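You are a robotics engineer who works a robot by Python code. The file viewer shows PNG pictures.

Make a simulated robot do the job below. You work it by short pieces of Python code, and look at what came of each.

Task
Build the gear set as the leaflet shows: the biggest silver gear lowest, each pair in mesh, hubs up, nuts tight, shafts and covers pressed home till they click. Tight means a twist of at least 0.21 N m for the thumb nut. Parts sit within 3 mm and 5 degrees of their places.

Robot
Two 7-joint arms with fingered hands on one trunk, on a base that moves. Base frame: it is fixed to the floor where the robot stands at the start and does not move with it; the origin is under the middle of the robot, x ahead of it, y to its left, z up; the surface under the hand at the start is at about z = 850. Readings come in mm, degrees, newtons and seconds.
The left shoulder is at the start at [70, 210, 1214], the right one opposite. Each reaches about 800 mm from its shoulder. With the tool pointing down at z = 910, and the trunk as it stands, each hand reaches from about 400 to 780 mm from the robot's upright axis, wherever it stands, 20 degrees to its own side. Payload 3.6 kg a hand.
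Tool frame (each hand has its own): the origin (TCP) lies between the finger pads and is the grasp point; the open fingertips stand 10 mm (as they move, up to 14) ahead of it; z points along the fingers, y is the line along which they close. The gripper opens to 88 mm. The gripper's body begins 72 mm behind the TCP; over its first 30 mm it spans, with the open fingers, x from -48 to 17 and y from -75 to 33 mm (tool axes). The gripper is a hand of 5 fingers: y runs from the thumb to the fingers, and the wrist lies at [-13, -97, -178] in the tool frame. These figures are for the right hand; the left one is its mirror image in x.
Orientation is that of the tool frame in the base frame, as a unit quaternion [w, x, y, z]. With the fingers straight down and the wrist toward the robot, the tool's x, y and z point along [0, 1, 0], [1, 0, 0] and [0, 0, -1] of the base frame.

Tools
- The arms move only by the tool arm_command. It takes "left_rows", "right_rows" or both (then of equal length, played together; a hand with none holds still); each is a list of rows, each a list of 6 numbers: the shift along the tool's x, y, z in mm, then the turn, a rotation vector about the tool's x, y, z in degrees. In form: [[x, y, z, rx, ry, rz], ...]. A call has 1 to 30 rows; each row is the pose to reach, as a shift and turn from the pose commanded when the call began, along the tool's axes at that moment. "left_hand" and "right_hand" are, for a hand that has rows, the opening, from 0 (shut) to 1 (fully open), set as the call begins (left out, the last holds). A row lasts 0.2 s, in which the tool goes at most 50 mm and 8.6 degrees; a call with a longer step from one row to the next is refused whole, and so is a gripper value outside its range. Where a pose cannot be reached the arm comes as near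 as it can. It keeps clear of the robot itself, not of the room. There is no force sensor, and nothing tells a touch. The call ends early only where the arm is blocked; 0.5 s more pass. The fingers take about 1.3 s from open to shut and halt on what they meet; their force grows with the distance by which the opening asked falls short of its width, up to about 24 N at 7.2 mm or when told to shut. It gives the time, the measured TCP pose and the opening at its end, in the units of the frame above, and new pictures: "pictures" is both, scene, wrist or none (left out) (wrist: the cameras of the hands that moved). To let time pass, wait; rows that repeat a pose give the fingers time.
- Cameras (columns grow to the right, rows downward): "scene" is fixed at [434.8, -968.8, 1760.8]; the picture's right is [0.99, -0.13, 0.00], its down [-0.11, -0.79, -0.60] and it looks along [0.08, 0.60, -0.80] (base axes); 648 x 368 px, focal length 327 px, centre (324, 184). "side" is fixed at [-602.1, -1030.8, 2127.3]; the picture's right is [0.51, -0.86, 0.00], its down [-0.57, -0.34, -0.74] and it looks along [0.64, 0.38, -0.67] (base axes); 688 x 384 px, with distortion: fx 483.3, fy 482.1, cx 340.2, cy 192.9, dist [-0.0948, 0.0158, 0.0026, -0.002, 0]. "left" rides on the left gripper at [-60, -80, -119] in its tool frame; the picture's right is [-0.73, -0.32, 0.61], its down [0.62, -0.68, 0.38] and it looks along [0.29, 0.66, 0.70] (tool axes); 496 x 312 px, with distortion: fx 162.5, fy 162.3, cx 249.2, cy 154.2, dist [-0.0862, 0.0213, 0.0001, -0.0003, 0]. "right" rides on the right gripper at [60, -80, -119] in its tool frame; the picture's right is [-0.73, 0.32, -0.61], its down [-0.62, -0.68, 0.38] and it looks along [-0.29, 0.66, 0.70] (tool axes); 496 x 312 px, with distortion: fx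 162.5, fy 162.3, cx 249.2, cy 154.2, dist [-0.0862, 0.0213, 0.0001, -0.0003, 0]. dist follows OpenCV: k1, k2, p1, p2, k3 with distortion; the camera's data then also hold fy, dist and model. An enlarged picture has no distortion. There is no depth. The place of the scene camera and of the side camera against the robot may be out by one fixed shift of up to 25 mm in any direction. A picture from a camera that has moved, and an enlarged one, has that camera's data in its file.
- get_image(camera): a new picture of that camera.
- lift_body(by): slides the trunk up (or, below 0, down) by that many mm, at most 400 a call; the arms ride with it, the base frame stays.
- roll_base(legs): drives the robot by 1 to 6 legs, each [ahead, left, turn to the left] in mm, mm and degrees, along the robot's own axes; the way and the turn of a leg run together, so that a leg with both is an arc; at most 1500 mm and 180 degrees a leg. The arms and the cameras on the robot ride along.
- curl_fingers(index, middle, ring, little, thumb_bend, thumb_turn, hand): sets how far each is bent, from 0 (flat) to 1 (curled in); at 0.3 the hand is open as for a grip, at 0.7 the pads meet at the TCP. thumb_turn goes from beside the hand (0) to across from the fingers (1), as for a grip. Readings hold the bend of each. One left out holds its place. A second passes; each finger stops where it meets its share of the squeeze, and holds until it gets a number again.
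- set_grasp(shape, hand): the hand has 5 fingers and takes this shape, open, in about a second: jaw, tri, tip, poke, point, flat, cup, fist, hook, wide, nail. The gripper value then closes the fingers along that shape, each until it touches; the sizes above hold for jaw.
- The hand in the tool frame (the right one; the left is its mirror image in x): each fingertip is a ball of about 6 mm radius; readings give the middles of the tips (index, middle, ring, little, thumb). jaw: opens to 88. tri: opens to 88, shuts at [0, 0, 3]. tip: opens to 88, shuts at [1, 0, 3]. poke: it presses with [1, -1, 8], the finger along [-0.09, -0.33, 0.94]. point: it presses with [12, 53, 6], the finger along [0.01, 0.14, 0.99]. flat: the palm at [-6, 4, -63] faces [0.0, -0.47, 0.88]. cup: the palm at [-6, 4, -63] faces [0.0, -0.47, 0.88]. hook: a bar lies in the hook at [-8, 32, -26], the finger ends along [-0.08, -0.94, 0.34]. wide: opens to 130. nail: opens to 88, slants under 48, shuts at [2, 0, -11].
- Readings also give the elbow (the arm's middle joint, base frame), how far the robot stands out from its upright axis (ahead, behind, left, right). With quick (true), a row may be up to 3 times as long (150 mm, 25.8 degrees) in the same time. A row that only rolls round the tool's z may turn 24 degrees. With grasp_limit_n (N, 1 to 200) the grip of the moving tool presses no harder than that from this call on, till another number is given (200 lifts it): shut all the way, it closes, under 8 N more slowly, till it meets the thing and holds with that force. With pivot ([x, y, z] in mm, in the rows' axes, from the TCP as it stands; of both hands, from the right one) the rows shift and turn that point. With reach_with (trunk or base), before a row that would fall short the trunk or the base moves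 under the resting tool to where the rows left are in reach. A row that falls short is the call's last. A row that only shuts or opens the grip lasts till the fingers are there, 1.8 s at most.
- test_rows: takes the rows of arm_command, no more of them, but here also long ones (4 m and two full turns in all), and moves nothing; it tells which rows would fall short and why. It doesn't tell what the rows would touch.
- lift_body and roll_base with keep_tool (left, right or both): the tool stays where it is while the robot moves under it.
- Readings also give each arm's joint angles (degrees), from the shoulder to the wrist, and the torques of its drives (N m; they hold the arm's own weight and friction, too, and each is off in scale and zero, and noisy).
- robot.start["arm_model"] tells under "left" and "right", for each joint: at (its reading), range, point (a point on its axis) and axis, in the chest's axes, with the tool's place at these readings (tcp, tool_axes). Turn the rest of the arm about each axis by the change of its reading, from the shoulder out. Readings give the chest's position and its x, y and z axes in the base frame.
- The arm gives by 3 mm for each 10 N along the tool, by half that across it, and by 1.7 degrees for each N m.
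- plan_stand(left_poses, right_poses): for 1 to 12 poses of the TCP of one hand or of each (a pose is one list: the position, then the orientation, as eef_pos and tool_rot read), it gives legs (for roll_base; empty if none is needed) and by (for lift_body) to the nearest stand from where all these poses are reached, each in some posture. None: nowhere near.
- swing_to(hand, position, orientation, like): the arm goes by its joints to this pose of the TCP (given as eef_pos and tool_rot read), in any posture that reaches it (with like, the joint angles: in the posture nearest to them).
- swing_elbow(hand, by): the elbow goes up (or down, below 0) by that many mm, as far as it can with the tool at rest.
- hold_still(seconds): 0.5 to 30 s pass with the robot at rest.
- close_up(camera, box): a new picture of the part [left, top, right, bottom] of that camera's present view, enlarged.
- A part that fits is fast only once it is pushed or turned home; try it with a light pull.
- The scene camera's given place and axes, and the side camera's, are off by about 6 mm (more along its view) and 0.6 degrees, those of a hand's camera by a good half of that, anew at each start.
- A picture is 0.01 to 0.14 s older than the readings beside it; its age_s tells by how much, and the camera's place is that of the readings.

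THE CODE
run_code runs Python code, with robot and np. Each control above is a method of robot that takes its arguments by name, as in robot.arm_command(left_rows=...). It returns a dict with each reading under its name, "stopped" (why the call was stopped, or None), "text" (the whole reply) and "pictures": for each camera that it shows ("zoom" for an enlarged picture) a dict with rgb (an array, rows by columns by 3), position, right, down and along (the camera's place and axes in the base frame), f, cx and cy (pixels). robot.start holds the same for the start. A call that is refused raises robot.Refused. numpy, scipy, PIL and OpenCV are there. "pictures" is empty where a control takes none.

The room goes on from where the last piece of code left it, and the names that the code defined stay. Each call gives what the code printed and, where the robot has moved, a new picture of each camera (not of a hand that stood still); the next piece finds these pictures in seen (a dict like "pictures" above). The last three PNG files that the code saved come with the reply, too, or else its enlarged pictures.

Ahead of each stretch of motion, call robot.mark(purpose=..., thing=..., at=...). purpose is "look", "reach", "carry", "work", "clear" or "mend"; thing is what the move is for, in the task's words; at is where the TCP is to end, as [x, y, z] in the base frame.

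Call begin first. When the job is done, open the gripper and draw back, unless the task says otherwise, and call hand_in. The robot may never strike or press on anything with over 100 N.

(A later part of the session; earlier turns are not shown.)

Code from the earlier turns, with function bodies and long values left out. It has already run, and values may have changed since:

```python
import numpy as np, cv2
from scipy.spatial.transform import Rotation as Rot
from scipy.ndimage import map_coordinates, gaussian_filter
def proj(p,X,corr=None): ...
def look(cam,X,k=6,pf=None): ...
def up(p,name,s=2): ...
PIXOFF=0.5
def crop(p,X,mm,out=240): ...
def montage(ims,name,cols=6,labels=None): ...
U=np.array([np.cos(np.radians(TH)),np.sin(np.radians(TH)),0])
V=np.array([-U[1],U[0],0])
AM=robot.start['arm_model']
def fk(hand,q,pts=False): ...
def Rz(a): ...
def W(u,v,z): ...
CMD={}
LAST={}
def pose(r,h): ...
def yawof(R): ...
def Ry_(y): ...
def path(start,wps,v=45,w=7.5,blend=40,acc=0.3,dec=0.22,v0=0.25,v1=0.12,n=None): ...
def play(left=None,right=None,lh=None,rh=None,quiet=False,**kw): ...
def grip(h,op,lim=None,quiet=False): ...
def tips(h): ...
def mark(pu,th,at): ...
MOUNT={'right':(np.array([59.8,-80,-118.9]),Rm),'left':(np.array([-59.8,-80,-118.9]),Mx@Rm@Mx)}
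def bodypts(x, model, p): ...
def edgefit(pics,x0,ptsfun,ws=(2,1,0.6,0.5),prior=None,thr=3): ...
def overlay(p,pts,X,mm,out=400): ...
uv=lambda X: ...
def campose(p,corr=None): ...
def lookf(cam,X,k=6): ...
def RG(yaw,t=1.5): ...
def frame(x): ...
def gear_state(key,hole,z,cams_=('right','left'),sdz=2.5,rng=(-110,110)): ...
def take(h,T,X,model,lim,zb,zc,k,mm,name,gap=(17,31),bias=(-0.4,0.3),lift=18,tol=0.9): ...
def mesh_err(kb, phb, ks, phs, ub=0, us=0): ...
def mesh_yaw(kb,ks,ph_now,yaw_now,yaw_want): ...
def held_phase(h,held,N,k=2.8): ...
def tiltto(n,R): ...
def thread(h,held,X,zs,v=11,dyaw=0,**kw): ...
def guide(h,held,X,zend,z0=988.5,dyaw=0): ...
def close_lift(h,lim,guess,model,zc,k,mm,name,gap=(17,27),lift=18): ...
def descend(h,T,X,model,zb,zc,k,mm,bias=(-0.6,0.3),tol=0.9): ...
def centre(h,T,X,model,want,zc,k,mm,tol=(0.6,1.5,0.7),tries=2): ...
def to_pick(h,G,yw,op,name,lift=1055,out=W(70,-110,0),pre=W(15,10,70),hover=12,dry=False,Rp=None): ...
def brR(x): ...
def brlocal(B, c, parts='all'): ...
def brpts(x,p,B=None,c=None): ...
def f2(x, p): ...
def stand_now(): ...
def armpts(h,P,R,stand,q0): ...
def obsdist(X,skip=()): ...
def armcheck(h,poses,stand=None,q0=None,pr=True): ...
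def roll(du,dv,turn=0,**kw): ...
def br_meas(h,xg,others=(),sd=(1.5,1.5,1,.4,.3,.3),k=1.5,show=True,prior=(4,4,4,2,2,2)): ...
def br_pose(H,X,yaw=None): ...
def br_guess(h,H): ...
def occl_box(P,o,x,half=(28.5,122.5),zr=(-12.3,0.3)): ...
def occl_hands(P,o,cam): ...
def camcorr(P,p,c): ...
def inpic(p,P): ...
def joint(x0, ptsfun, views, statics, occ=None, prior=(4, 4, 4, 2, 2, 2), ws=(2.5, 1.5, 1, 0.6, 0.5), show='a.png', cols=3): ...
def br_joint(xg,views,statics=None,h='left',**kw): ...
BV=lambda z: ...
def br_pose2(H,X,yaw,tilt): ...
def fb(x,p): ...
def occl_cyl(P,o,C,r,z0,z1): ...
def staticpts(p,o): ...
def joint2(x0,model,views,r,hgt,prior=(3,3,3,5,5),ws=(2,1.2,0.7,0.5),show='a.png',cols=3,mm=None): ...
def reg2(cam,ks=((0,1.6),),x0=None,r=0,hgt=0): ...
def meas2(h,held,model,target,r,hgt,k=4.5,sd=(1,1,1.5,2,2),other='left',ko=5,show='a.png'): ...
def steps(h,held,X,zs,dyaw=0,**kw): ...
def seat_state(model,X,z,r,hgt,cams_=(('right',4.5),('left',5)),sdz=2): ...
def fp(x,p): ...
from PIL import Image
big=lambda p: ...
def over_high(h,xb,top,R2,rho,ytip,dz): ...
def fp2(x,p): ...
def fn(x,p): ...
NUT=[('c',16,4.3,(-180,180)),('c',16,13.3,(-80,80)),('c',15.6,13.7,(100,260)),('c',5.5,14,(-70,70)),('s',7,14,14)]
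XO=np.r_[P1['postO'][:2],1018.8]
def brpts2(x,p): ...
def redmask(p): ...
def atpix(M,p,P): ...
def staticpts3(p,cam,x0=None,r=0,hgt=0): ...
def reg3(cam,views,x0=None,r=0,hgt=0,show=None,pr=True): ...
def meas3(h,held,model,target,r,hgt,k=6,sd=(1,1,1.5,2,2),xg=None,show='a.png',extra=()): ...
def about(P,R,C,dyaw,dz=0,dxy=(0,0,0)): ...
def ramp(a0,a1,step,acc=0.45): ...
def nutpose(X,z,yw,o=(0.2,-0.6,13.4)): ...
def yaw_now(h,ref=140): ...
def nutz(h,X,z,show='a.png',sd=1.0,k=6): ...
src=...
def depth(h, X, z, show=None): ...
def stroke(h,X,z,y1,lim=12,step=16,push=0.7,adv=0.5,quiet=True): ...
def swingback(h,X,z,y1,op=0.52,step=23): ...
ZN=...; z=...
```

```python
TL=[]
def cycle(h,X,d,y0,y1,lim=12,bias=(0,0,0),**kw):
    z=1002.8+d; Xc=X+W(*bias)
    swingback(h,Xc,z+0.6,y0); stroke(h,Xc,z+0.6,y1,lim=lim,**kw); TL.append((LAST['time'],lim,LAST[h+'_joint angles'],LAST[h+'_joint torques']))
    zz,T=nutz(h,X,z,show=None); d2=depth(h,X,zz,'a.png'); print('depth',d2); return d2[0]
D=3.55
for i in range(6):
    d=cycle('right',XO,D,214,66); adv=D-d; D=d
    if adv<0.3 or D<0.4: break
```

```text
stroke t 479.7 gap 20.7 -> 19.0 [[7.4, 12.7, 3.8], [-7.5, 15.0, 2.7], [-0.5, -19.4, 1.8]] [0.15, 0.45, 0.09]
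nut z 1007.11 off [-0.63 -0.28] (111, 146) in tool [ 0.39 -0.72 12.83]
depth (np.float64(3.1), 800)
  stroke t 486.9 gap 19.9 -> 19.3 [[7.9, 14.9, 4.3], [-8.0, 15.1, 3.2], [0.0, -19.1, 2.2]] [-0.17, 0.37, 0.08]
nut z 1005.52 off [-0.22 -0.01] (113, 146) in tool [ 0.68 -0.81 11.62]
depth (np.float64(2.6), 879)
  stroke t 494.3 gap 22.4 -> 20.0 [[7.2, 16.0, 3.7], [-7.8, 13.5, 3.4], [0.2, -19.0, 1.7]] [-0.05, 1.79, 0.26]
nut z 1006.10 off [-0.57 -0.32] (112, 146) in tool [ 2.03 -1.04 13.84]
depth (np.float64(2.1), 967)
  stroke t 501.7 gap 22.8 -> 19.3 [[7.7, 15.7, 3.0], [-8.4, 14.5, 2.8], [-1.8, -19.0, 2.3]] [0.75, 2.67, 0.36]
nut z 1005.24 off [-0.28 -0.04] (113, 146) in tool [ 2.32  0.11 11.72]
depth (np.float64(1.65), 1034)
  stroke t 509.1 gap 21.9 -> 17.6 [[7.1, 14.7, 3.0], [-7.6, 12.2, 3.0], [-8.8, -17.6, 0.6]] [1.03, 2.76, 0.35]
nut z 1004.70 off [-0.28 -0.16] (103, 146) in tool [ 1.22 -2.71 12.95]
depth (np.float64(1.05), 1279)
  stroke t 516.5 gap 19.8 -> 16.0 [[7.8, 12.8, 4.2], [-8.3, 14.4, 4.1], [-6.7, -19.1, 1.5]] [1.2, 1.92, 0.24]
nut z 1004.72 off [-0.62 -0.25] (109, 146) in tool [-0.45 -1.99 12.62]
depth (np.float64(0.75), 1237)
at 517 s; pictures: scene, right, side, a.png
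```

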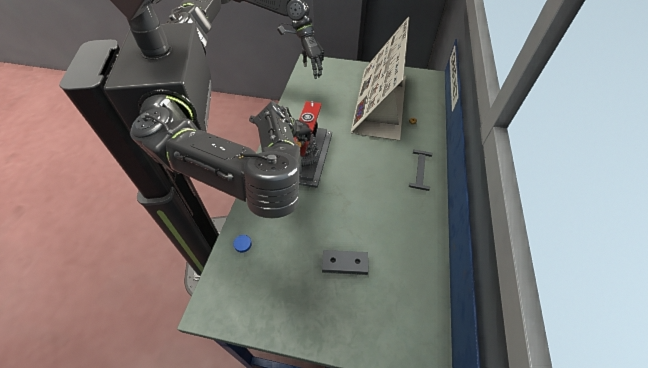

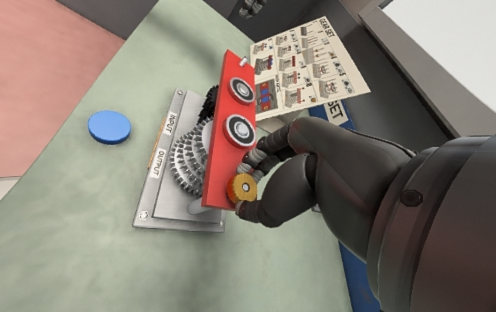

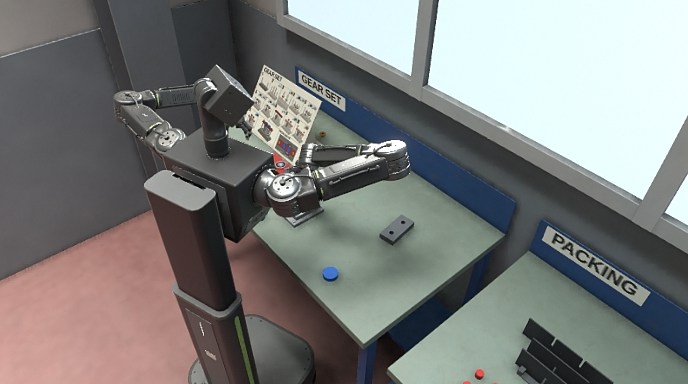

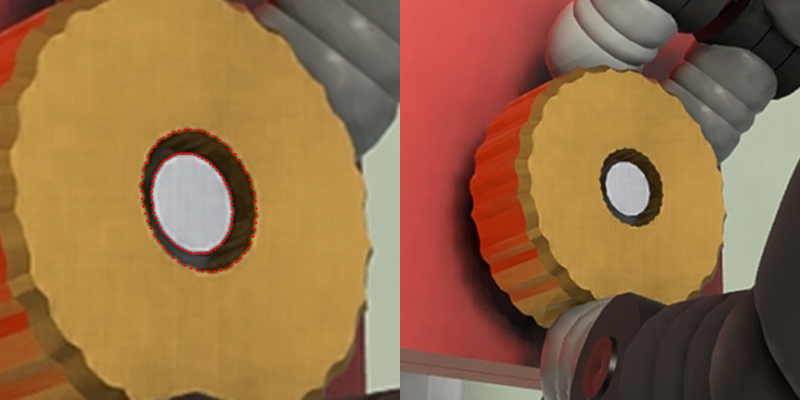

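```python
swingback('right',XO,1002.8+D+0.8,200)
z,T=nutz('right',XO,1002.8+D,show='b.png'); print(depth('right',XO,z),tips('right')[[0,1,4]].tolist(),LAST['right_joint torques'])
for t in TL: print(t)
```

```text
nut z 1003.60 off [0.25 0.28] (102, 146) in tool [ 2.56 -5.21 12.02]
(np.float64(0.85), 539) [[6.9, 29.8, 3.4], [-7.0, 29.1, 2.7], [0.1, -29.3, 3.5]] [13.68, -0.13, 5.16, -0.96, 0.4, -0.42, 0.04]
(479.7, 12, [105.9, 44.5, -118.5, 141.8, 46.9, -50.5, 67.7], [8.73, -2.34, 4.56, 2.55, 0.15, 0.45, 0.09])
(486.9, 12, [105.3, 44.8, -117.9, 141.6, 47.2, -50.7, 66.8], [9.47, -2.07, 4.81, 0.7, -0.17, 0.37, 0.08])
(494.3, 12, [108.1, 43.4, -121.1, 141.7, 45.6, -49.2, 70.4], [8.58, -4.09, 5.64, 3.45, -0.05, 1.79, 0.26])
(501.7, 12, [104.4, 44.6, -118.0, 141.5, 46.2, -51.0, 67.1], [7.96, -5.56, 4.91, 5.84, 0.75, 2.67, 0.36])
(509.1, 12, [106.4, 43.5, -120.0, 141.7, 44.8, -49.9, 69.6], [8.04, -5.96, 4.31, 7.68, 1.03, 2.76, 0.35])
(516.5, 12, [103.9, 44.5, -117.1, 141.9, 46.0, -51.8, 67.4], [7.14, -4.39, 3.83, 7.53, 1.2, 1.92, 0.24])
at 519 s; pictures: scene, right, side, b.png
```

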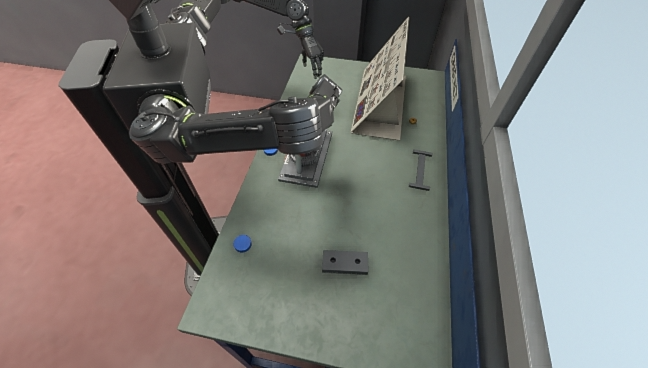

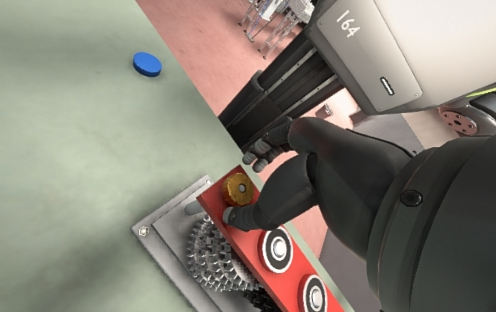

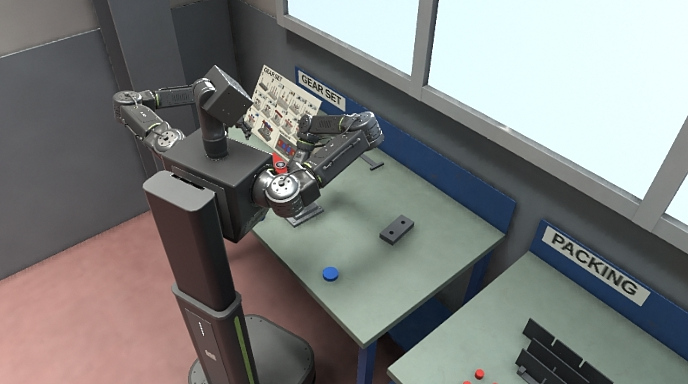

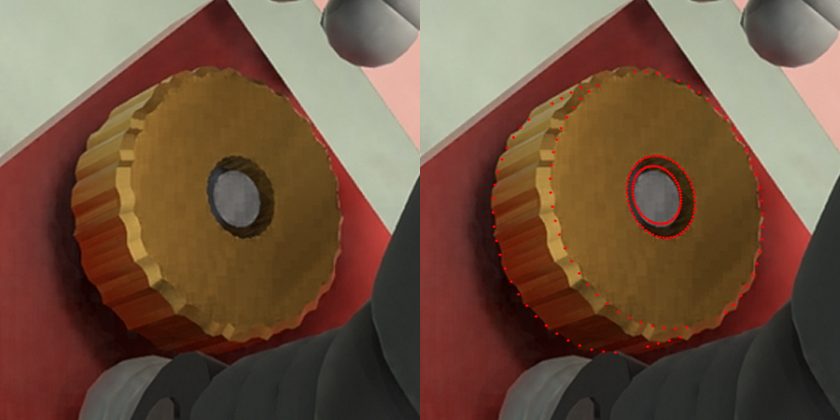

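```python
def recentre(h,T,want=(0.2,-0.6,13.2),tol=1.2):
    d=T-np.array(want)
    if np.linalg.norm(d)>tol:
        P,R=CMD[h]; play(**{h:[(P+R@d*f,R) for f in((0.5,1) if np.linalg.norm(d)>3 else (1,))]},quiet=True)
    else: CMD[h]=(CMD[h][0]+CMD[h][1]@d*0,CMD[h][1])
def peek(h,X,z,show='a.png'):
    c=CMD[h]; zz,T=nutz(h,X,z,show=None); CMD[h]=c; d=depth(h,X,zz,show); print('depth',d); return d[0]
def stroke2(h,y1,lim=12,step=16,push=0.5,adv=0.5,o=(0.2,-0.6,13.2)):
    # turn about the upright axis through the nut's place in the hand
    grip(h,0,lim=lim,quiet=True); g0=LAST[h+'_finger_gap']; P,R=CMD[h]; y0=yaw_now(h); C=P+R@np.array(o); A=ramp(y0,y1,step)
    rows=[(C-[0,0,push*min(1,(i+1)/2)+adv*(i+1)/len(A)]-(R@Rot.from_rotvec([0,0,np.radians(y0-a)]).as_matrix())@np.array(o),R@Rot.from_rotvec([0,0,np.radians(y0-a)]).as_matrix()) for i,a in enumerate(A)]
    play(**{h:rows},quiet=True); print('  stroke t %.1f gap'%LAST['time'],g0,'->',LAST[h+'_finger_gap'],tips(h)[[0,1,4]].tolist(),LAST[h+'_joint torques'])
    TL.append((LAST['time'],lim,LAST[h+'_joint angles'],LAST[h+'_joint torques']))
play(right=[((CMD['right'][0]+nutpose(XO,1003.6,200)[0])/2,Ry_(200)),nutpose(XO,1003.6,200)],quiet=True)
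z,T=nutz('right',XO,1003.6,show=None)
stroke('right',XO,1003.6,70,lim=14,push=0.3,adv=0.4); print(LAST['right_joint torques'])
D=peek('right',XO,1003.3)
```

```text
nut z 1004.34 off [ 0.48 -0.16] (110, 146) in tool [ 0.69 -0.4  13.79]
  stroke t 524.2 gap 20.5 -> 19.6 [[7.7, 16.3, 4.1], [-7.4, 16.8, 3.2], [1.2, -17.4, 1.4]] [0.1, 0.18, 0.1]
[9.35, -2.19, 4.19, 1.43, 0.1, 0.18, 0.1]
nut z 1003.80 off [-0.3  -0.15] (108, 146) in tool [ 0.57  0.9  13.09]
depth (np.float64(1.5), 723)
at 524 s; pictures: scene, right, side, a.png
```

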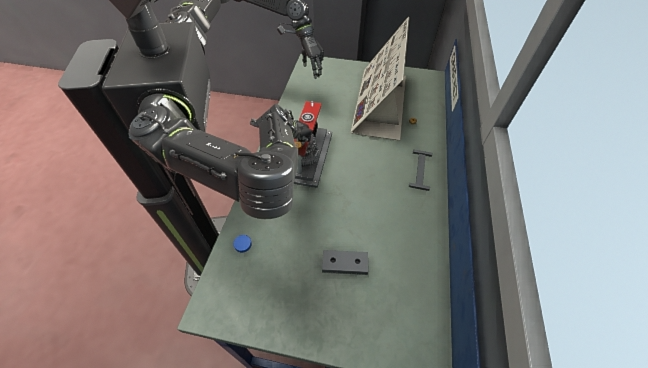

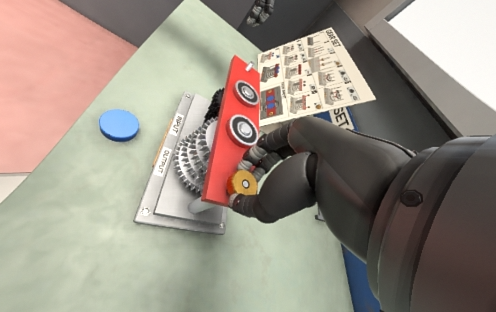

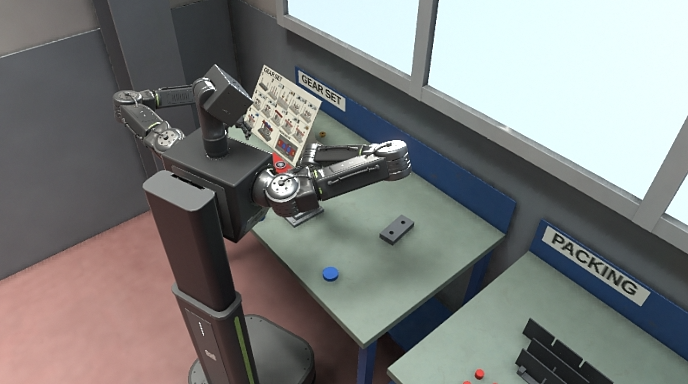

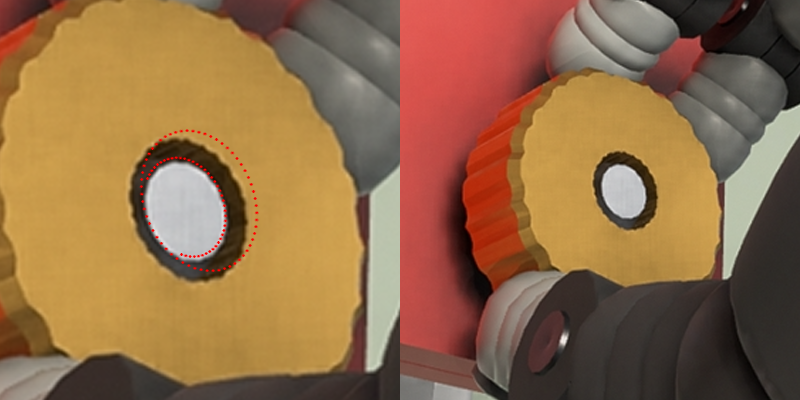

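```python
src='''
from scipy.optimize import minimize
def depth(h,X,z,show=None):
    p=lookf(h,np.r_[X[:2],z+14],6); o,_=campose(p); im=gaussian_filter(p['rgb'].astype(float),(0.6,0.6,0)); yel=im[...,0]-im[...,2]; blue=im[...,2]
    a=np.linspace(0,2*np.pi,60,endpoint=False); cir=np.c_[np.cos(a),np.sin(a),0*a]; zt=z+16
    samp=lambda g,P: map_coordinates(g,(proj(p,P)-PIXOFF).T[::-1],order=1)
    f=lambda c: -(samp(yel,np.r_[c,zt]+4.55*cir)-samp(yel,np.r_[c,zt]+4.05*cir)).mean()
    g=[X[:2]+[i,j] for i in np.arange(-2.5,2.6,.25) for j in np.arange(-2.5,2.6,.25)]; c=minimize(f,min(g,key=f),method='Nelder-Mead',options=dict(xatol=.005,initial_simplex=min(g,key=f)+np.array([[0,0],[.15,0],[0,.15]]))).x
    top=np.r_[c,zt]; best=None
    for dz in np.arange(-2.0,7.5,0.02):
        cc=top-[0,0,dz]; P=cc+3.05*cir; Q=P+(o-P)*((zt-P[:,2])/(o[2]-P[:,2]))[:,None]; m=(np.hypot(*(Q-top)[:,:2].T)<3.95)|(dz<0)
        if m.sum()<6: continue
        sc=(samp(blue,cc+2.87*cir[m])-samp(blue,cc+3.23*cir[m])).sum()/np.sqrt(m.sum())
        if best is None or sc>best[0]: best=(sc,dz,P[m])
    if show: montage([overlay(p,np.r_[best[2],top+4.3*cir],top,24,400),crop(p,top-[0,0,6],45,400)['rgb']],show)
    return round(float(best[1]),2),round(best[0])
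'''
open('lib18.py','w').write(src); exec(src)
D=peek('right',XO,1003.3)
```

```text
nut z 1003.88 off [-0.37 -0.16] (108, 146) in tool [ 0.64  0.82 12.99]
depth (0.34, 1032)
at 524 s; pictures: a.png
```

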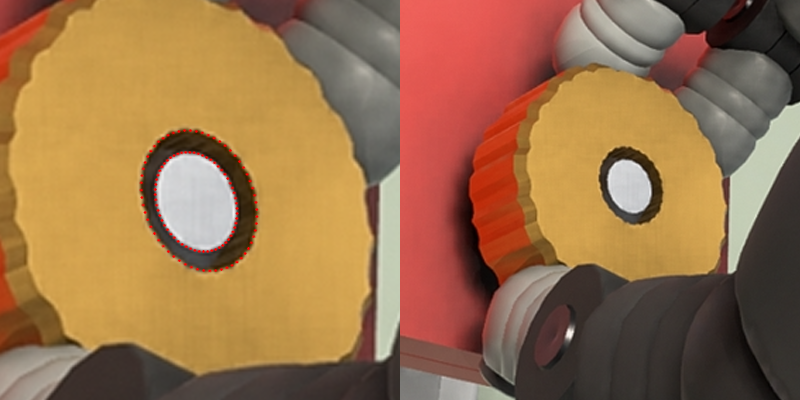

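```python
swingback('right',XO,1003.4,205)
z,T=nutz('right',XO,1003.1,show=None); print(depth('right',XO,z)); recentre('right',T)
stroke2('right',80,lim=200,step=13,push=0.2,adv=0.3)
D=peek('right',XO,1002.8)
print([robot.get_image(camera='scene').get('right_joint torques') for i in range(3)])
```

```text
nut z 1004.47 off [0.83 0.09] (121, 146) in tool [-0.37  0.15 13.16]
(0.36, 507)
  stroke t 532.6 gap 19.2 -> 18.1 [[7.4, 14.5, 3.0], [-8.2, 17.0, 2.9], [-0.2, -17.2, 1.9]] [10.86, 1.09, 5.34, -2.14, -0.73, -0.65, -0.02]
nut z 1003.77 off [-0.35 -0.28] (111, 146) in tool [-1.34  0.44 12.97]
depth (-0.06, 1020)
[None, None, None]
at 533 s; pictures: scene, right, side, a.png
```

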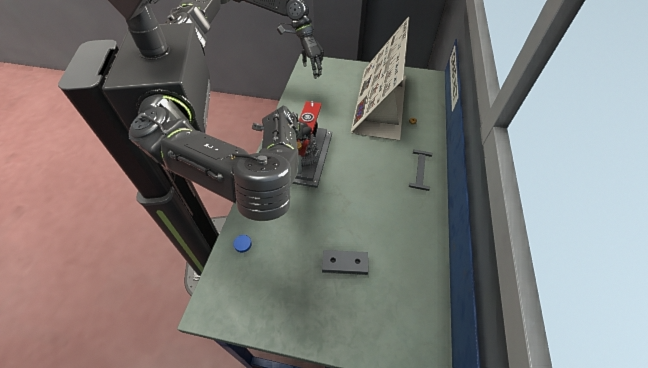

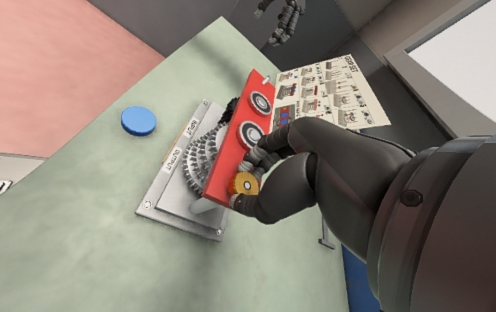

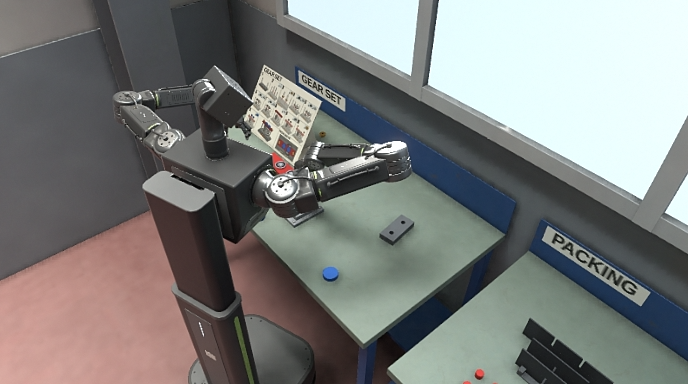

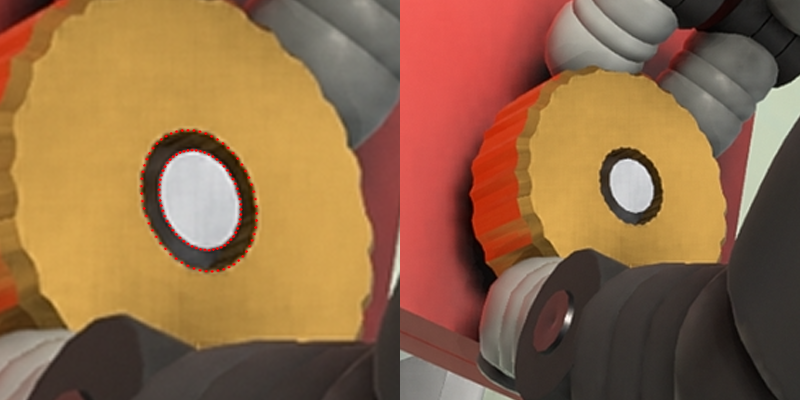

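```python
def knurl(h,X,z,N=None,pr=True):
    p=lookf(h,np.r_[X[:2],z+12],6); o,_=campose(p); im=p['rgb'].astype(float)
    x,q=edgefit([p],np.r_[X[:2],z],lambda x,p:bodypts(np.r_[x,0,0],NUT[1:],p),ws=(1.2,0.7),prior=[1,1,1])
    a0=np.arctan2((o-X)@V,(o-X)@U); a=a0+np.radians(np.arange(-75,200,0.5)); a=a[np.abs(np.degrees(a-a0))<62]
    S=[map_coordinates(im.sum(2),(proj(p,x+[0,0,hh]+r*(np.cos(a)[:,None]*U+np.sin(a)[:,None]*V))-PIXOFF).T[::-1],order=1) for r,hh in((13.2,16),(13.6,15.6),(14,14),(14,11),(14,8))]
    S=[s-gaussian_filter(s,20) for s in S]
    if N is None: print([(n,int(sum(abs((s*np.exp(-1j*n*a)).sum()) for s in S))) for n in range(18,34)]); return
    c=[(s*np.exp(-1j*N*a)).sum() for s in S]; return np.array([(-np.degrees(np.angle(k))/N)%(360/N) for k in c]).round(1),[int(abs(k)) for k in c]
knurl('right',XO,1003.6)
swingback('right',XO,1003.2,205)
z,T=nutz('right',XO,1002.8,show=None); print(depth('right',XO,z)); recentre('right',T)
stroke2('right',95,lim=200,step=11,push=0.1,adv=0.2)
D=peek('right',XO,1002.6)
```

```text
[(18, 11938), (19, 10275), (20, 9918), (21, 9270), (22, 9952), (23, 11041), (24, 12012), (25, 11922), (26, 11821), (27, 10463), (28, 9171), (29, 8500), (30, 8452), (31, 8673), (32, 8955), (33, 9371)]
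nut z 1004.27 off [ 1.21 -0.05] (115, 146) in tool [ 1.37 -2.25 11.63]
(-0.04, 395)
  stroke t 540.6 gap 19.1 -> 13.9 [[8.8, 16.5, 4.3], [-8.8, 10.3, 3.0], [-6.6, -12.9, 0.9]] [7.45, -4.16, 4.35, 9.97, 1.45, 1.23, 0.37]
nut z 1002.11 off [0.11 0.06] (123, 146) in tool [ 6.53 -0.58 13.8 ]
depth (-0.28, 950)
at 541 s; pictures: scene, right, side, a.png
```

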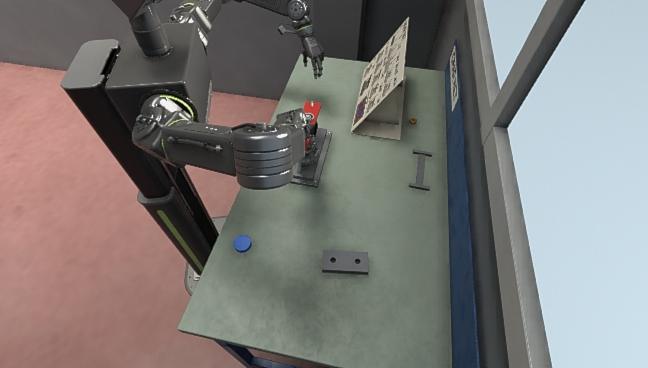

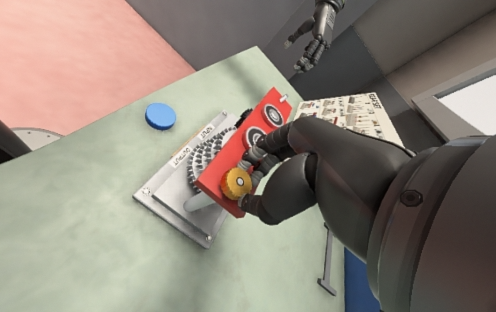

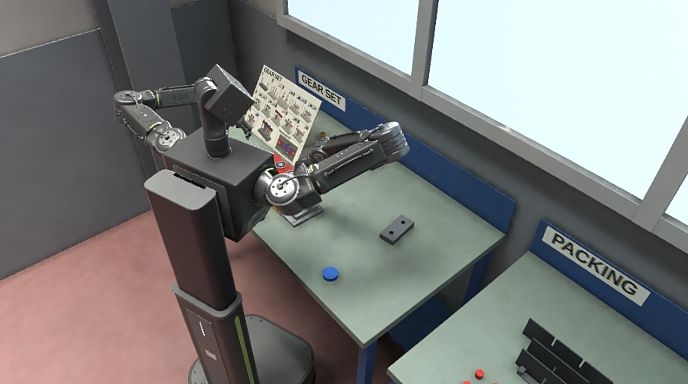

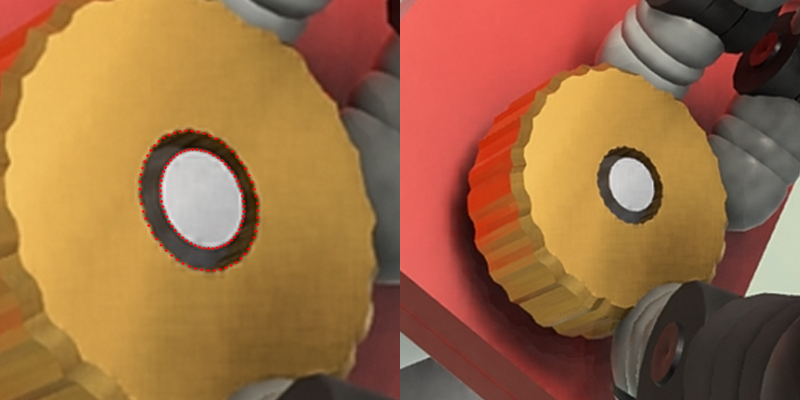

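```python
r1=robot.get_image(camera='right'); print(r1.keys(), r1['text'][:600])
r2=robot.test_rows(right_rows=[[0,0,0,0,0,1]]); print([k for k in r2.keys()], r2['text'][:300])
print(LAST['text'][:1800])
up(look('right',XO-[0,0,8],6),'a.png',1)
```

```text
dict_keys(['stopped', 'text', 'taken', 'pictures']) taken
['stopped', 'text', 'every row is in reach', 'right fingertips at the last pose, as now bent (base frame)', 'pictures'] every row is in reach
right fingertips at the last pose, as now bent (base frame): [[455.0, -241.0, 1012.0], [470.0, -250.0, 1013.0], [478.0, -269.0, 1071.0], [488.0, -273.0, 1075.0], [462.0, -273.0, 1015.0]]
time: 540.6
left_eef_pos: [546.0, 111.1, 1026.5]
left_tool_rot: [-0.003, 0.975, 0.223, -0.001]
left_finger_gap: 70.4
left_shape: tri
left_bend: [0.38, 0.38, 0.95, 0.96, 0.38, 0.98]
left_fingertips: [[-7.1, 40.8, 3.8], [7.7, 40.8, 2.8], [20.2, -6.3, -47.4], [30.0, -6.9, -51.7], [0.1, -41.8, 2.2]]
left_joint angles: [111.2, 80.5, -120.7, 108.1, 117.6, -52.2, -49.4]
left_joint torques: [8.04, -1.81, 4.17, -0.58, 0.24, 0.25, 0.04]
left_elbow: [238.0, 303.1, 1259.1]
right_eef_pos: [464.8, -259.7, 1015.6]
right_tool_rot: [-0.002, 0.132, 0.991, 0.006]
right_finger_gap: 13.9
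right_shape: tri
right_bend: [0.6, 0.66, 1.0, 1.0, 0.6, 1.0]
right_fingertips: [[8.8, 16.5, 4.3], [-8.8, 10.3, 3.0], [-21.1, -4.2, -54.7], [-30.8, -5.1, -59.3], [-6.6, -12.9, 0.9]]
right_joint angles: [119.7, 40.9, -134.8, 133.3, 75.7, -20.9, 20.7]
right_joint torques: [7.45, -4.16, 4.35, 9.97, 1.45, 1.23, 0.37]
right_elbow: [387.3, -599.0, 1349.9]
right joints allow a turn about the tool's z of: [0.0, 0.0]
trunk travel left (down, up): [-782.0, 158.0]
robot x, y, heading: [91.8, -207.4, -0.2]
stands out: [508.0, 267.0, 576.0, 470.0]
chest position: [101.0, -202.9, 1247.1]
chest axes: [[1.0, -0.0006, -0.006], [0.0006, 1.0, -0.001], [0.006, 0.001, 1.0]]
at 541 s; pictures: scene, side, a.png
```

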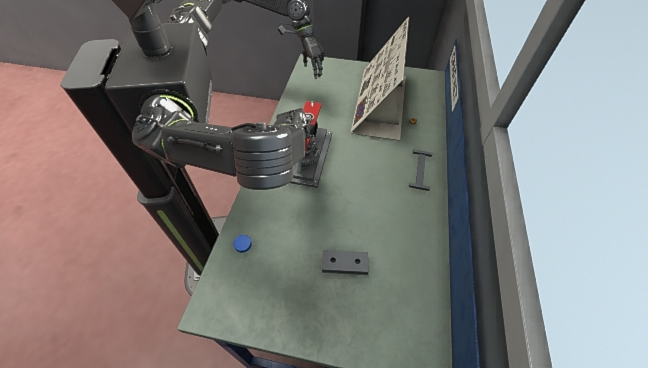

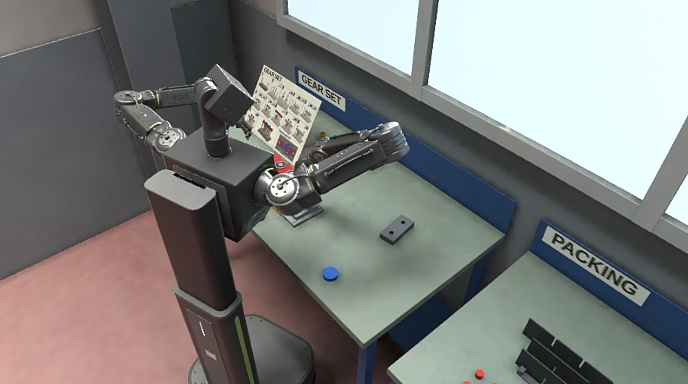

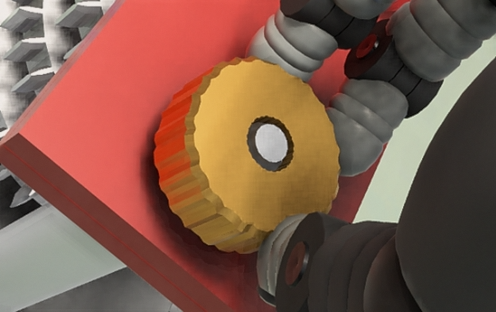

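```python
def wrench(h,tl,tu,q,X,sig=(.35,.35,.3,.3,.08,.08,.02),pm=0.25):
    st=stand_now(); _,_,ax,pt=fk(h,q,True); P,R=pose(LAST,h); pf,_=fk(h,q); Xc=pf+Rz(-st[2])@(X-P)
    J=np.c_[np.cross(ax,(Xc-pt)/1000),ax]; sig=np.array(sig); A=np.r_[J/sig[:,None],np.eye(6)[3:5]/pm]; b=np.r_[(np.array(tl)-tu)/sig,0,0]
    w=np.linalg.lstsq(A,b,rcond=None)[0]; cov=np.linalg.inv(A.T@A); print('F',w[:3],'M',w[3:].round(3),'sd Mz %.3f'%np.sqrt(cov[5,5]),'resid',(J@w-(np.array(tl)-tu)).round(2),'J7',J[6].round(3)); return w
tl=LAST['right_joint torques']; ql=LAST['right_joint angles']; l0=LAST['left_joint torques']
grip('right',0.52); tu=LAST['right_joint torques']; print(tu,l0,LAST['left_joint torques'],LAST["right joints allow a turn about the tool's z of"])
w=wrench('right',tl,tu,ql,np.r_[XO[:2],1013])
z,T=nutz('right',XO,1002.6); print(depth('right',XO,z))
```

```text
right t 542.4 uvz [ 518.65  -90.02 1016.1 ] yaw 94.67 tilt [-0.3   0.29] | meas-cmd [-0.96 -1.02 -1.07] [ 0.38  0.3  -0.33] gap 45.9 q [ 120   41 -135  133   76  -21   20] 
[10.39, -2.34, 4.78, -0.66, -0.03, 0.55, 0.05] [8.04, -1.81, 4.17, -0.58, 0.24, 0.25, 0.04] [7.56, -2.67, 4.31, -1.32, 0.28, 0.27, 0.03] [0.0, 0.0]
F [-23.15  -2.92   6.64] M [-0.   -0.63 -0.06] sd Mz 0.134 resid [ 0.19 -0.32 -0.14 -0.59  0.24  0.02 -0.01] J7 [-0.03  0.02  0.01  0.16  0.59 -0.79]
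nut z 1003.65 off [-0.25 -0.53] (130, 146) in tool [ 0.8   0.79 13.03]
(-0.1, 744)
at 542 s; pictures: scene, right, side, a.png
```

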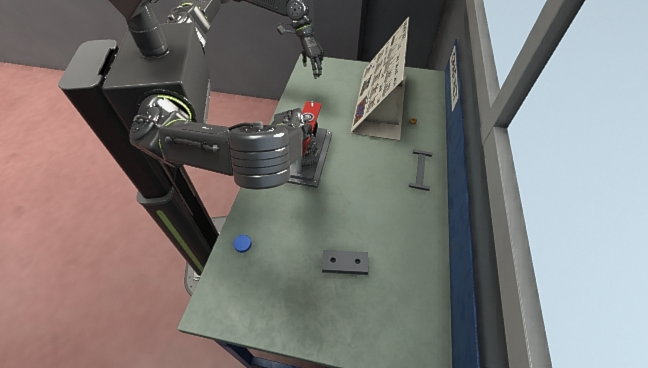

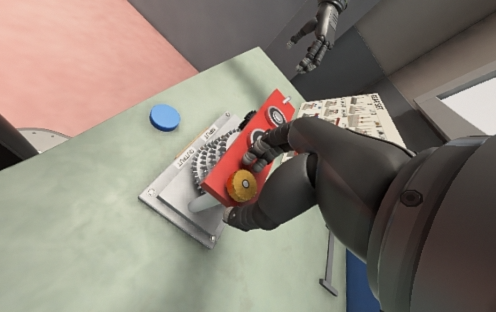

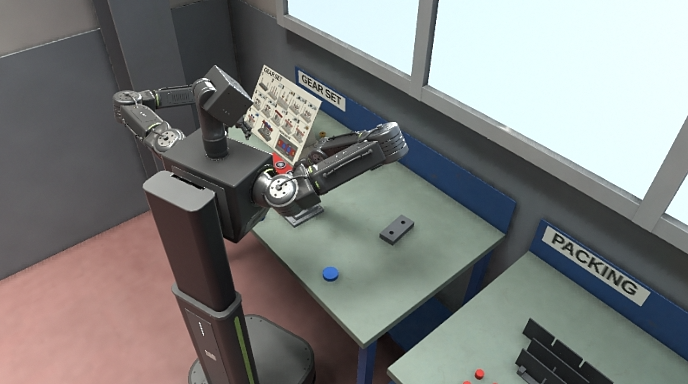

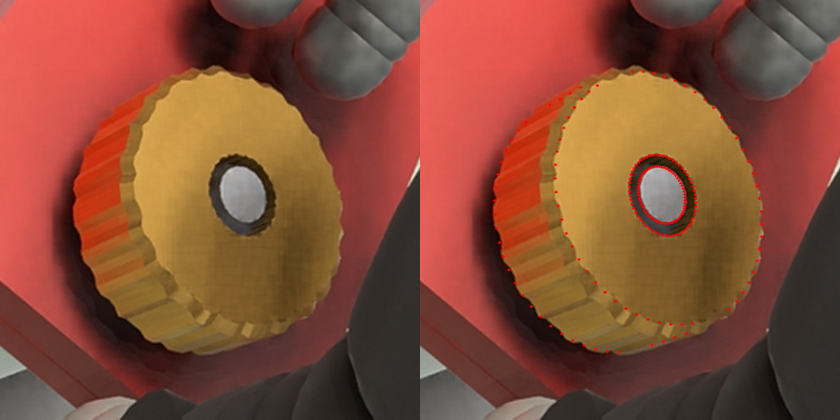

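```python
def mw(h,q,tau):
    pf,Rf,ax,pt=fk(h,q,True); M=np.linalg.solve(ax[4:7],np.array(tau[4:7],float))
    a=ax[4:7]; A=sum(np.eye(3)-np.outer(v,v) for v in a); b=sum((np.eye(3)-np.outer(v,v))@p for v,p in zip(a,pt[4:7])); wc=np.linalg.solve(A,b)
    return Rf.T@M,Rf.T@(pf-wc),Rf.T@ax[6],Rf.T@ax[5],Rf.T@ax[4]
for t in TL+[(0,0,ql,tu)]:
    M,r,a7,a6,a5=mw('right',t[2],t[3]); rr=r+[0,0,3]; print(t[0],'Mw tool',M.round(2),'along r %.3f'%(M@rr/np.linalg.norm(rr)),np.array(t[2][4:]).round(),t[3][4:])
print(r,a7,a6,a5)
print(AM['right']['axis'],AM['right']['tcp'])
```

```text
479.7 Mw tool [-0.06  0.42 -0.21] along r 0.014 [ 47. -50.  68.] [0.15, 0.45, 0.09]
486.9 Mw tool [-0.41  0.23 -0.07] along r 0.019 [ 47. -51.  67.] [-0.17, 0.37, 0.08]
494.3 Mw tool [-0.87  1.43 -0.75] along r -0.041 [ 46. -49.  70.] [-0.05, 1.79, 0.26]
501.7 Mw tool [-0.42  2.39 -1.35] along r -0.088 [ 46. -51.  67.] [0.75, 2.67, 0.36]
509.1 Mw tool [ 0.02  2.57 -1.5 ] along r -0.106 [ 45. -50.  70.] [1.03, 2.76, 0.35]
516.5 Mw tool [ 0.5   1.97 -1.18] along r -0.083 [ 46. -52.  67.] [1.2, 1.92, 0.24]
532.6 Mw tool [-0.38 -1.02  0.74] along r 0.151 [ 56. -38.  46.] [-0.73, -0.65, -0.02]
540.6 Mw tool [-0.06  2.88 -1.71] along r -0.148 [ 76. -21.  21.] [1.45, 1.23, 0.37]
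0 Mw tool [-0.59  0.02  0.04] along r 0.014 [ 76. -21.  21.] [-0.03, 0.55, 0.05]
[ 12.63  96.86 177.82] [0.  0.6 0.8] [-0.94  0.28 -0.21] [0.13 0.83 0.55]
[[0.0, -1.0, 0.0017], [-0.4975, -0.0015, -0.8675], [-0.5049, -0.8127, 0.291], [-0.2768, 0.4717, 0.8372], [0.9546, 0.0348, 0.296], [0.0291, -0.9993, 0.0239], [0.6038, -0.0015, -0.7972]] [309.0, -470.7, 25.3]
at 542 s; pictures: none, as the robot has not moved
```

```python
def twist(h):
    M,r,*_=mw(h,LAST[h+'_joint angles'],LAST[h+'_joint torques']); rr=r+[0,0,3]; a=M@rr/np.linalg.norm(rr)
    return (a-0.031+0.051*M[1])/0.877,M
def rollrow(h,a,o=(0.2,-0.6,13.2),dx=0,dz=0):
    P,R=CMD[h]; R2=R@Rot.from_rotvec([0,0,np.radians(a)]).as_matrix(); return (P+R@np.array(o)-R2@np.array(o)+R2@np.array([dx,0,dz]),R2)
r=robot.test_rows(right_rows=[[0,0,0,0,0,a] for a in(5,10,15,20,25)]); print(r['text'][:120])
PB=look('right',np.r_[XO[:2],1014],6)
print('open',twist('right'))
recentre('right',T,tol=1.6)
grip('right',0,lim=200,quiet=True); print('closed',twist('right'),LAST['right_finger_gap'],tips('right')[[0,1,4]].tolist())
ims=[crop(look('right',np.r_[XO[:2],1014],6),np.r_[XO[:2],1014],50,400)['rgb']]
for i in range(3):
    play(right=[rollrow('right',4)],quiet=True); print('yaw %.1f'%yawof(pose(LAST,'right')[1]),twist('right'),LAST['right_finger_gap'],tips('right')[[0,1,4]].tolist())
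    ims.append(crop(look('right',np.r_[XO[:2],1014],6),np.r_[XO[:2],1014],50,400)['rgb'])
    if twist('right')[0]>0.32: break
montage(ims,'a.png',4)
```

```text
every row is in reach
right fingertips at the last pose, as now bent (base frame): [[471.0, -231.0, 1013.0], [483.0, -24
open (np.float64(-0.017279867244951445), array([-0.59,  0.02,  0.05]))
closed (np.float64(-0.07047209382398596), array([-0.66,  0.17, -0.09])) 17.7 [[8.0, 17.4, 2.7], [-7.9, 15.9, 3.0], [-1.5, -16.6, 1.5]]
yaw 91.0 (np.float64(0.11229272208784762), array([-0.67, -0.2 ,  0.31])) 17.6 [[8.4, 16.0, 2.8], [-7.4, 16.1, 3.7], [-1.7, -17.3, 2.1]]
yaw 86.9 (np.float64(0.021191832214455975), array([-0.47,  0.22, -0.04])) 17.2 [[8.4, 16.0, 2.8], [-7.6, 16.1, 2.7], [-1.7, -17.3, 2.1]]
yaw 82.9 (np.float64(0.15085726538185446), array([-0.39,  0.24,  0.07])) 17.1 [[8.4, 16.0, 2.8], [-7.6, 16.1, 2.7], [-3.3, -17.4, 1.3]]
at 547 s; pictures: scene, right, side, a.png
```

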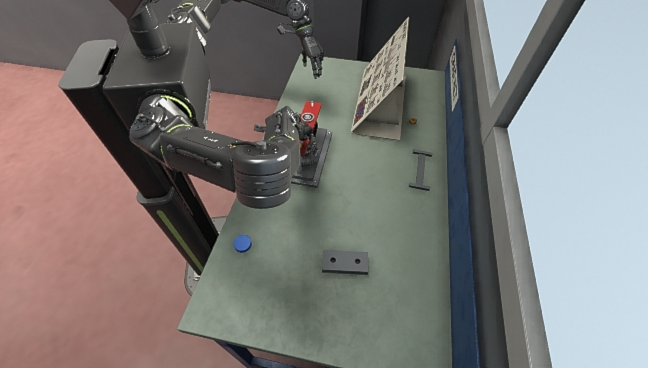

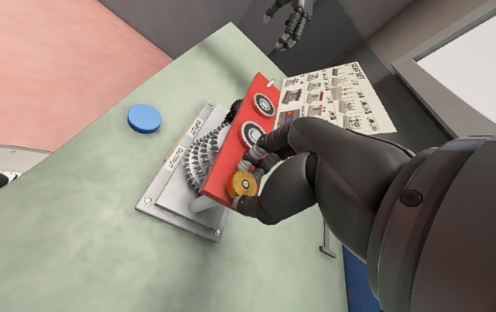

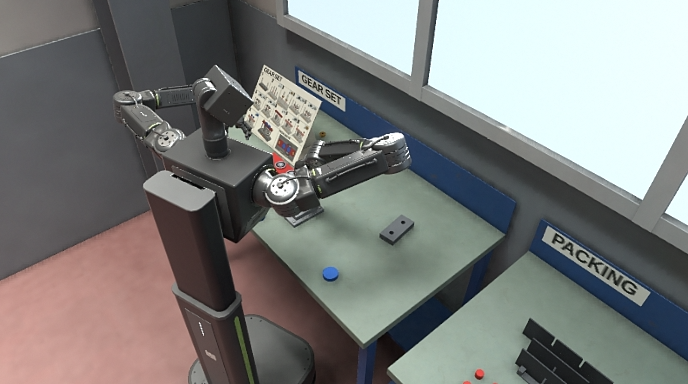

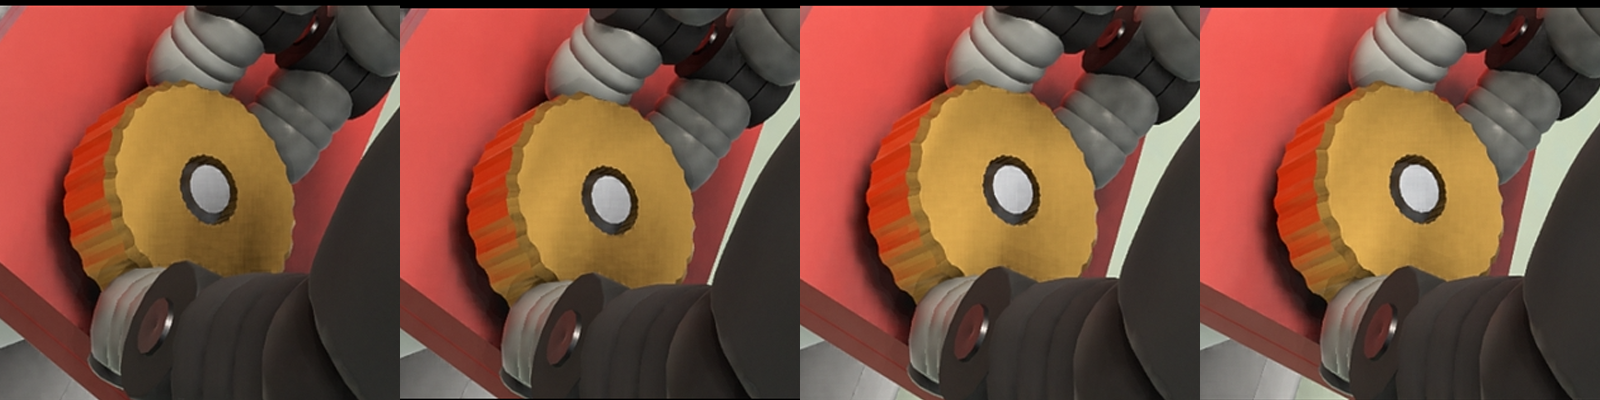

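```python
def borec(p,X,zt=1018.7):
    im=gaussian_filter(p['rgb'].astype(float),(0.6,0.6,0)); yel=im[...,0]-im[...,2]; a=np.linspace(0,2*np.pi,60,endpoint=False); cir=np.c_[np.cos(a),np.sin(a),0*a]
    samp=lambda g,P: map_coordinates(g,(proj(p,P)-PIXOFF).T[::-1],order=1)
    f=lambda c: -(samp(yel,np.r_[c,zt]+4.55*cir)-samp(yel,np.r_[c,zt]+4.05*cir)).mean()
    g=[X[:2]+[i,j] for i in np.arange(-4,4.1,.25) for j in np.arange(-4,4.1,.25)]; b=min(g,key=f)
    return np.r_[minimize(f,b,method='Nelder-Mead',options=dict(xatol=.005,initial_simplex=b+np.array([[0,0],[.15,0],[0,.15]]))).x,zt]
def unwrap(p,X,a0=0,a1=360,r0=11.5,r1=17.5,res=0.25):
    c=borec(p,X); a=np.radians(np.arange(a0,a1,res)); r=np.linspace(r0,r1,100)
    Pn=c+r[:,None,None]*(np.cos(a)[None,:,None]*U+np.sin(a)[None,:,None]*V); q=proj(p,Pn.reshape(-1,3))-PIXOFF
    return np.stack([map_coordinates(p['rgb'][...,i].astype(float),q.T[::-1],order=1).reshape(len(r),len(a)) for i in range(3)],-1).astype(np.uint8)
PN=look('right',np.r_[XO[:2],1014],6)
Image.fromarray(np.concatenate([unwrap(PB,XO),unwrap(PN,XO)])).save('a.png')
```

```text
at 547 s; pictures: a.png
```

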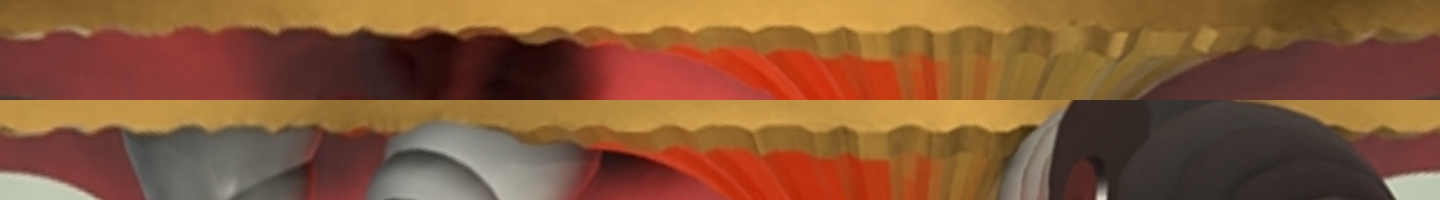

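```python
def kphase(p,X):
    c=borec(p,X); o,_=campose(p); a0=np.degrees(np.arctan2((o-X)@V,(o-X)@U)); A=np.arange(a0-50,a0+10,0.25)
    im=unwrap(p,X,A[0],A[-1]+0.125,12.2,14.0).astype(float).sum(2); g=np.gradient(gaussian_filter(im,(2,1.5)),axis=0); w=np.abs(g)**3; rb=(w*np.arange(100)[:,None]).sum(0)/w.sum(0)
    a=np.radians(A[:len(rb)]); Mx=np.c_[np.cos(24*a),np.sin(24*a),np.ones(len(a)),a-a.mean()]; s=np.linalg.lstsq(Mx,rb,rcond=None)[0]
    return round(np.degrees(np.arctan2(s[1],s[0]))/24%15,2),round(np.hypot(*s[:2]),1),c
def tstate(h,X,tag=''):
    p=look(h,np.r_[X[:2],1014],6); ph,am,c=kphase(p,X); o,Rc=campose(p); Rt=Rc@MOUNT[h][1].T; T=Rt.T@(c-(o-Rt@MOUNT[h][0])); tw,M=twist(h)
    print(tag,'yaw %.1f'%yawof(Rt),'twist %.2f'%tw,'Mw',M.round(2),'phase',ph,am,'nut top in tool',T.round(1),tips(h)[[0,1,4]].tolist(),LAST[h+'_finger_gap']); return tw,ph,T,p
print(kphase(PB,XO)[:2]); tw,ph,T,p=tstate('right',XO)
for i in range(3):
    t=tips('right'); want=(t[4,0]+(t[0,0]+t[1,0])/2)/2; dx=float(np.clip(T[0]-want,-0.5,1.2))
    play(right=[rollrow('right',4.5,dx=dx)],quiet=True); tw,ph,T,p=tstate('right',XO,'dx %.1f'%dx)
up(p,'a.png',1)
```

```text
(np.float64(9.38), np.float64(9.8))
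 yaw 82.7 twist 0.15 Mw [-0.39  0.24  0.07] phase 8.79 9.2 nut top in tool [ 2.8 -3.2 -5. ] [[8.4, 16.0, 2.8], [-7.6, 16.1, 2.7], [-3.3, -17.4, 1.3]] 17.1
dx 1.2 yaw 78.4 twist 0.20 Mw [-0.43  0.3   0.09] phase 8.41 9.3 nut top in tool [ 1.8 -2.8 -3.9] [[8.6, 15.5, 3.1], [-7.6, 16.1, 2.7], [-4.6, -16.6, 1.7]] 16.8
dx 1.2 yaw 73.7 twist 0.08 Mw [ 2.15 -0.34  0.17] phase 8.39 8.5 nut top in tool [ 1.2 -7.  -2.3] [[4.8, 10.8, 1.9], [-9.1, 11.8, 2.4], [11.0, 10.2, -8.7]] 14.0
dx -0.5 yaw 69.1 twist 0.18 Mw [ 3.02 -0.19  0.12] phase 8.92 8.6 nut top in tool [ 1.9 -8.8 -3.6] [[1.3, 11.5, 3.4], [-7.3, 11.3, 2.9], [7.9, 10.9, -6.3]] 7.7
at 551 s; pictures: scene, right, side, a.png
```

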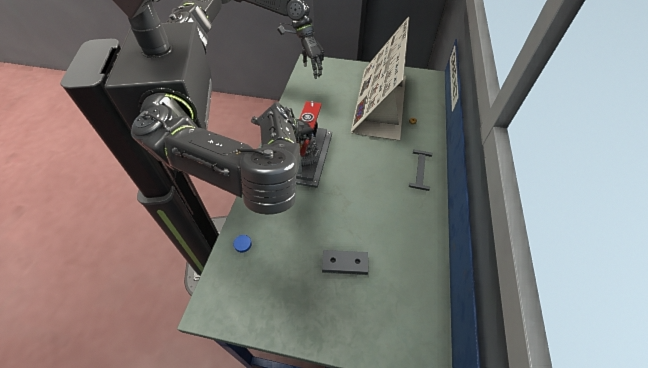

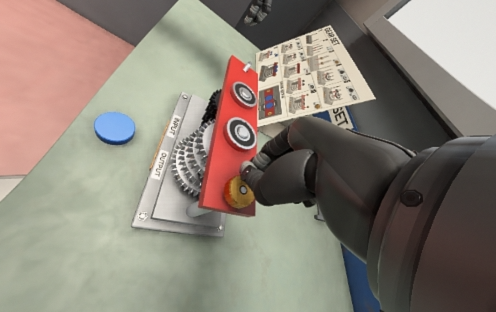

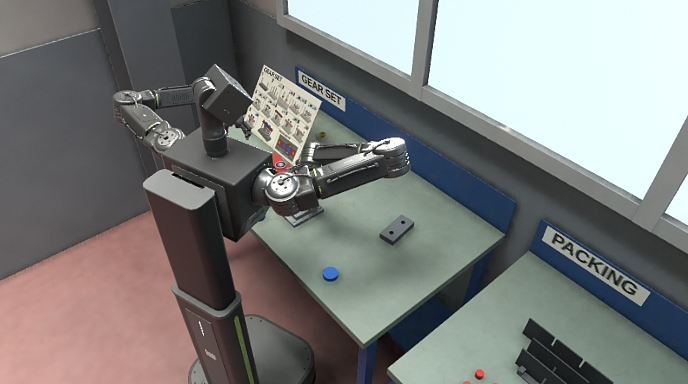

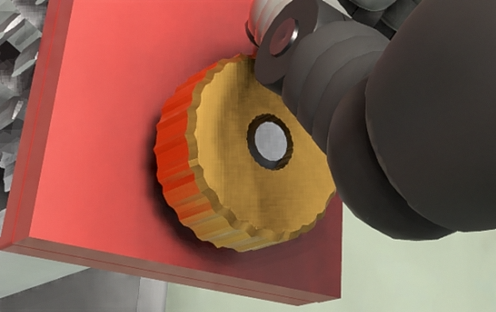

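```python
mark('work','first thumb nut, final twist',nutpose(XO,1002.7,125)[0])
P,R=CMD['right']; play(right=[(P+[0,0,0.5],R)],rh=0.52,quiet=True) if False else None
grip('right',0.52,quiet=True); z,T=nutz('right',XO,1002.7,show=None)
def deep(X,yw,o=(-1.5,-0.3,10.6)): R=RG(yw); return np.r_[X[:2],1002.7]-R@np.array(o),R
P,R=CMD['right']; pl=path(CMD['right'],[deep(XO,120)],w=8,v0=0.5,acc=0.5,dec=0.5,v1=0.3); play(right=pl)
z,T=nutz('right',XO,1002.7); tstate('right',XO,'open'); print(depth('right',XO,z))
```

```text
nut z 1003.17 off [-0.39 -0.14] (125, 146) in tool [-0.54  1.06 13.41]
right t 556.2 uvz [ 517.52  -90.42 1012.5 ] yaw 119.93 tilt [-0.68  1.2 ] | meas-cmd [ 0.57 -0.1  -0.8 ] [-0.1  -0.07 -0.07] gap 46.2 q [ 103   46 -117  124  112  -37  -39] 
nut z 1003.03 off [-0.12 -0.38] (125, 146) in tool [ 0.21 -0.78  9.6 ]
open yaw 119.7 twist 0.05 Mw [-0.33 -0.1   0.16] phase 9.66 9.4 nut top in tool [ 2.2 -4.6 -8.6] [[7.9, 28.7, 3.7], [-7.4, 28.2, 3.2], [0.1, -29.4, 1.3]] 46.2
(-0.12, 467)
at 556 s; pictures: scene, right, side, a.png
```

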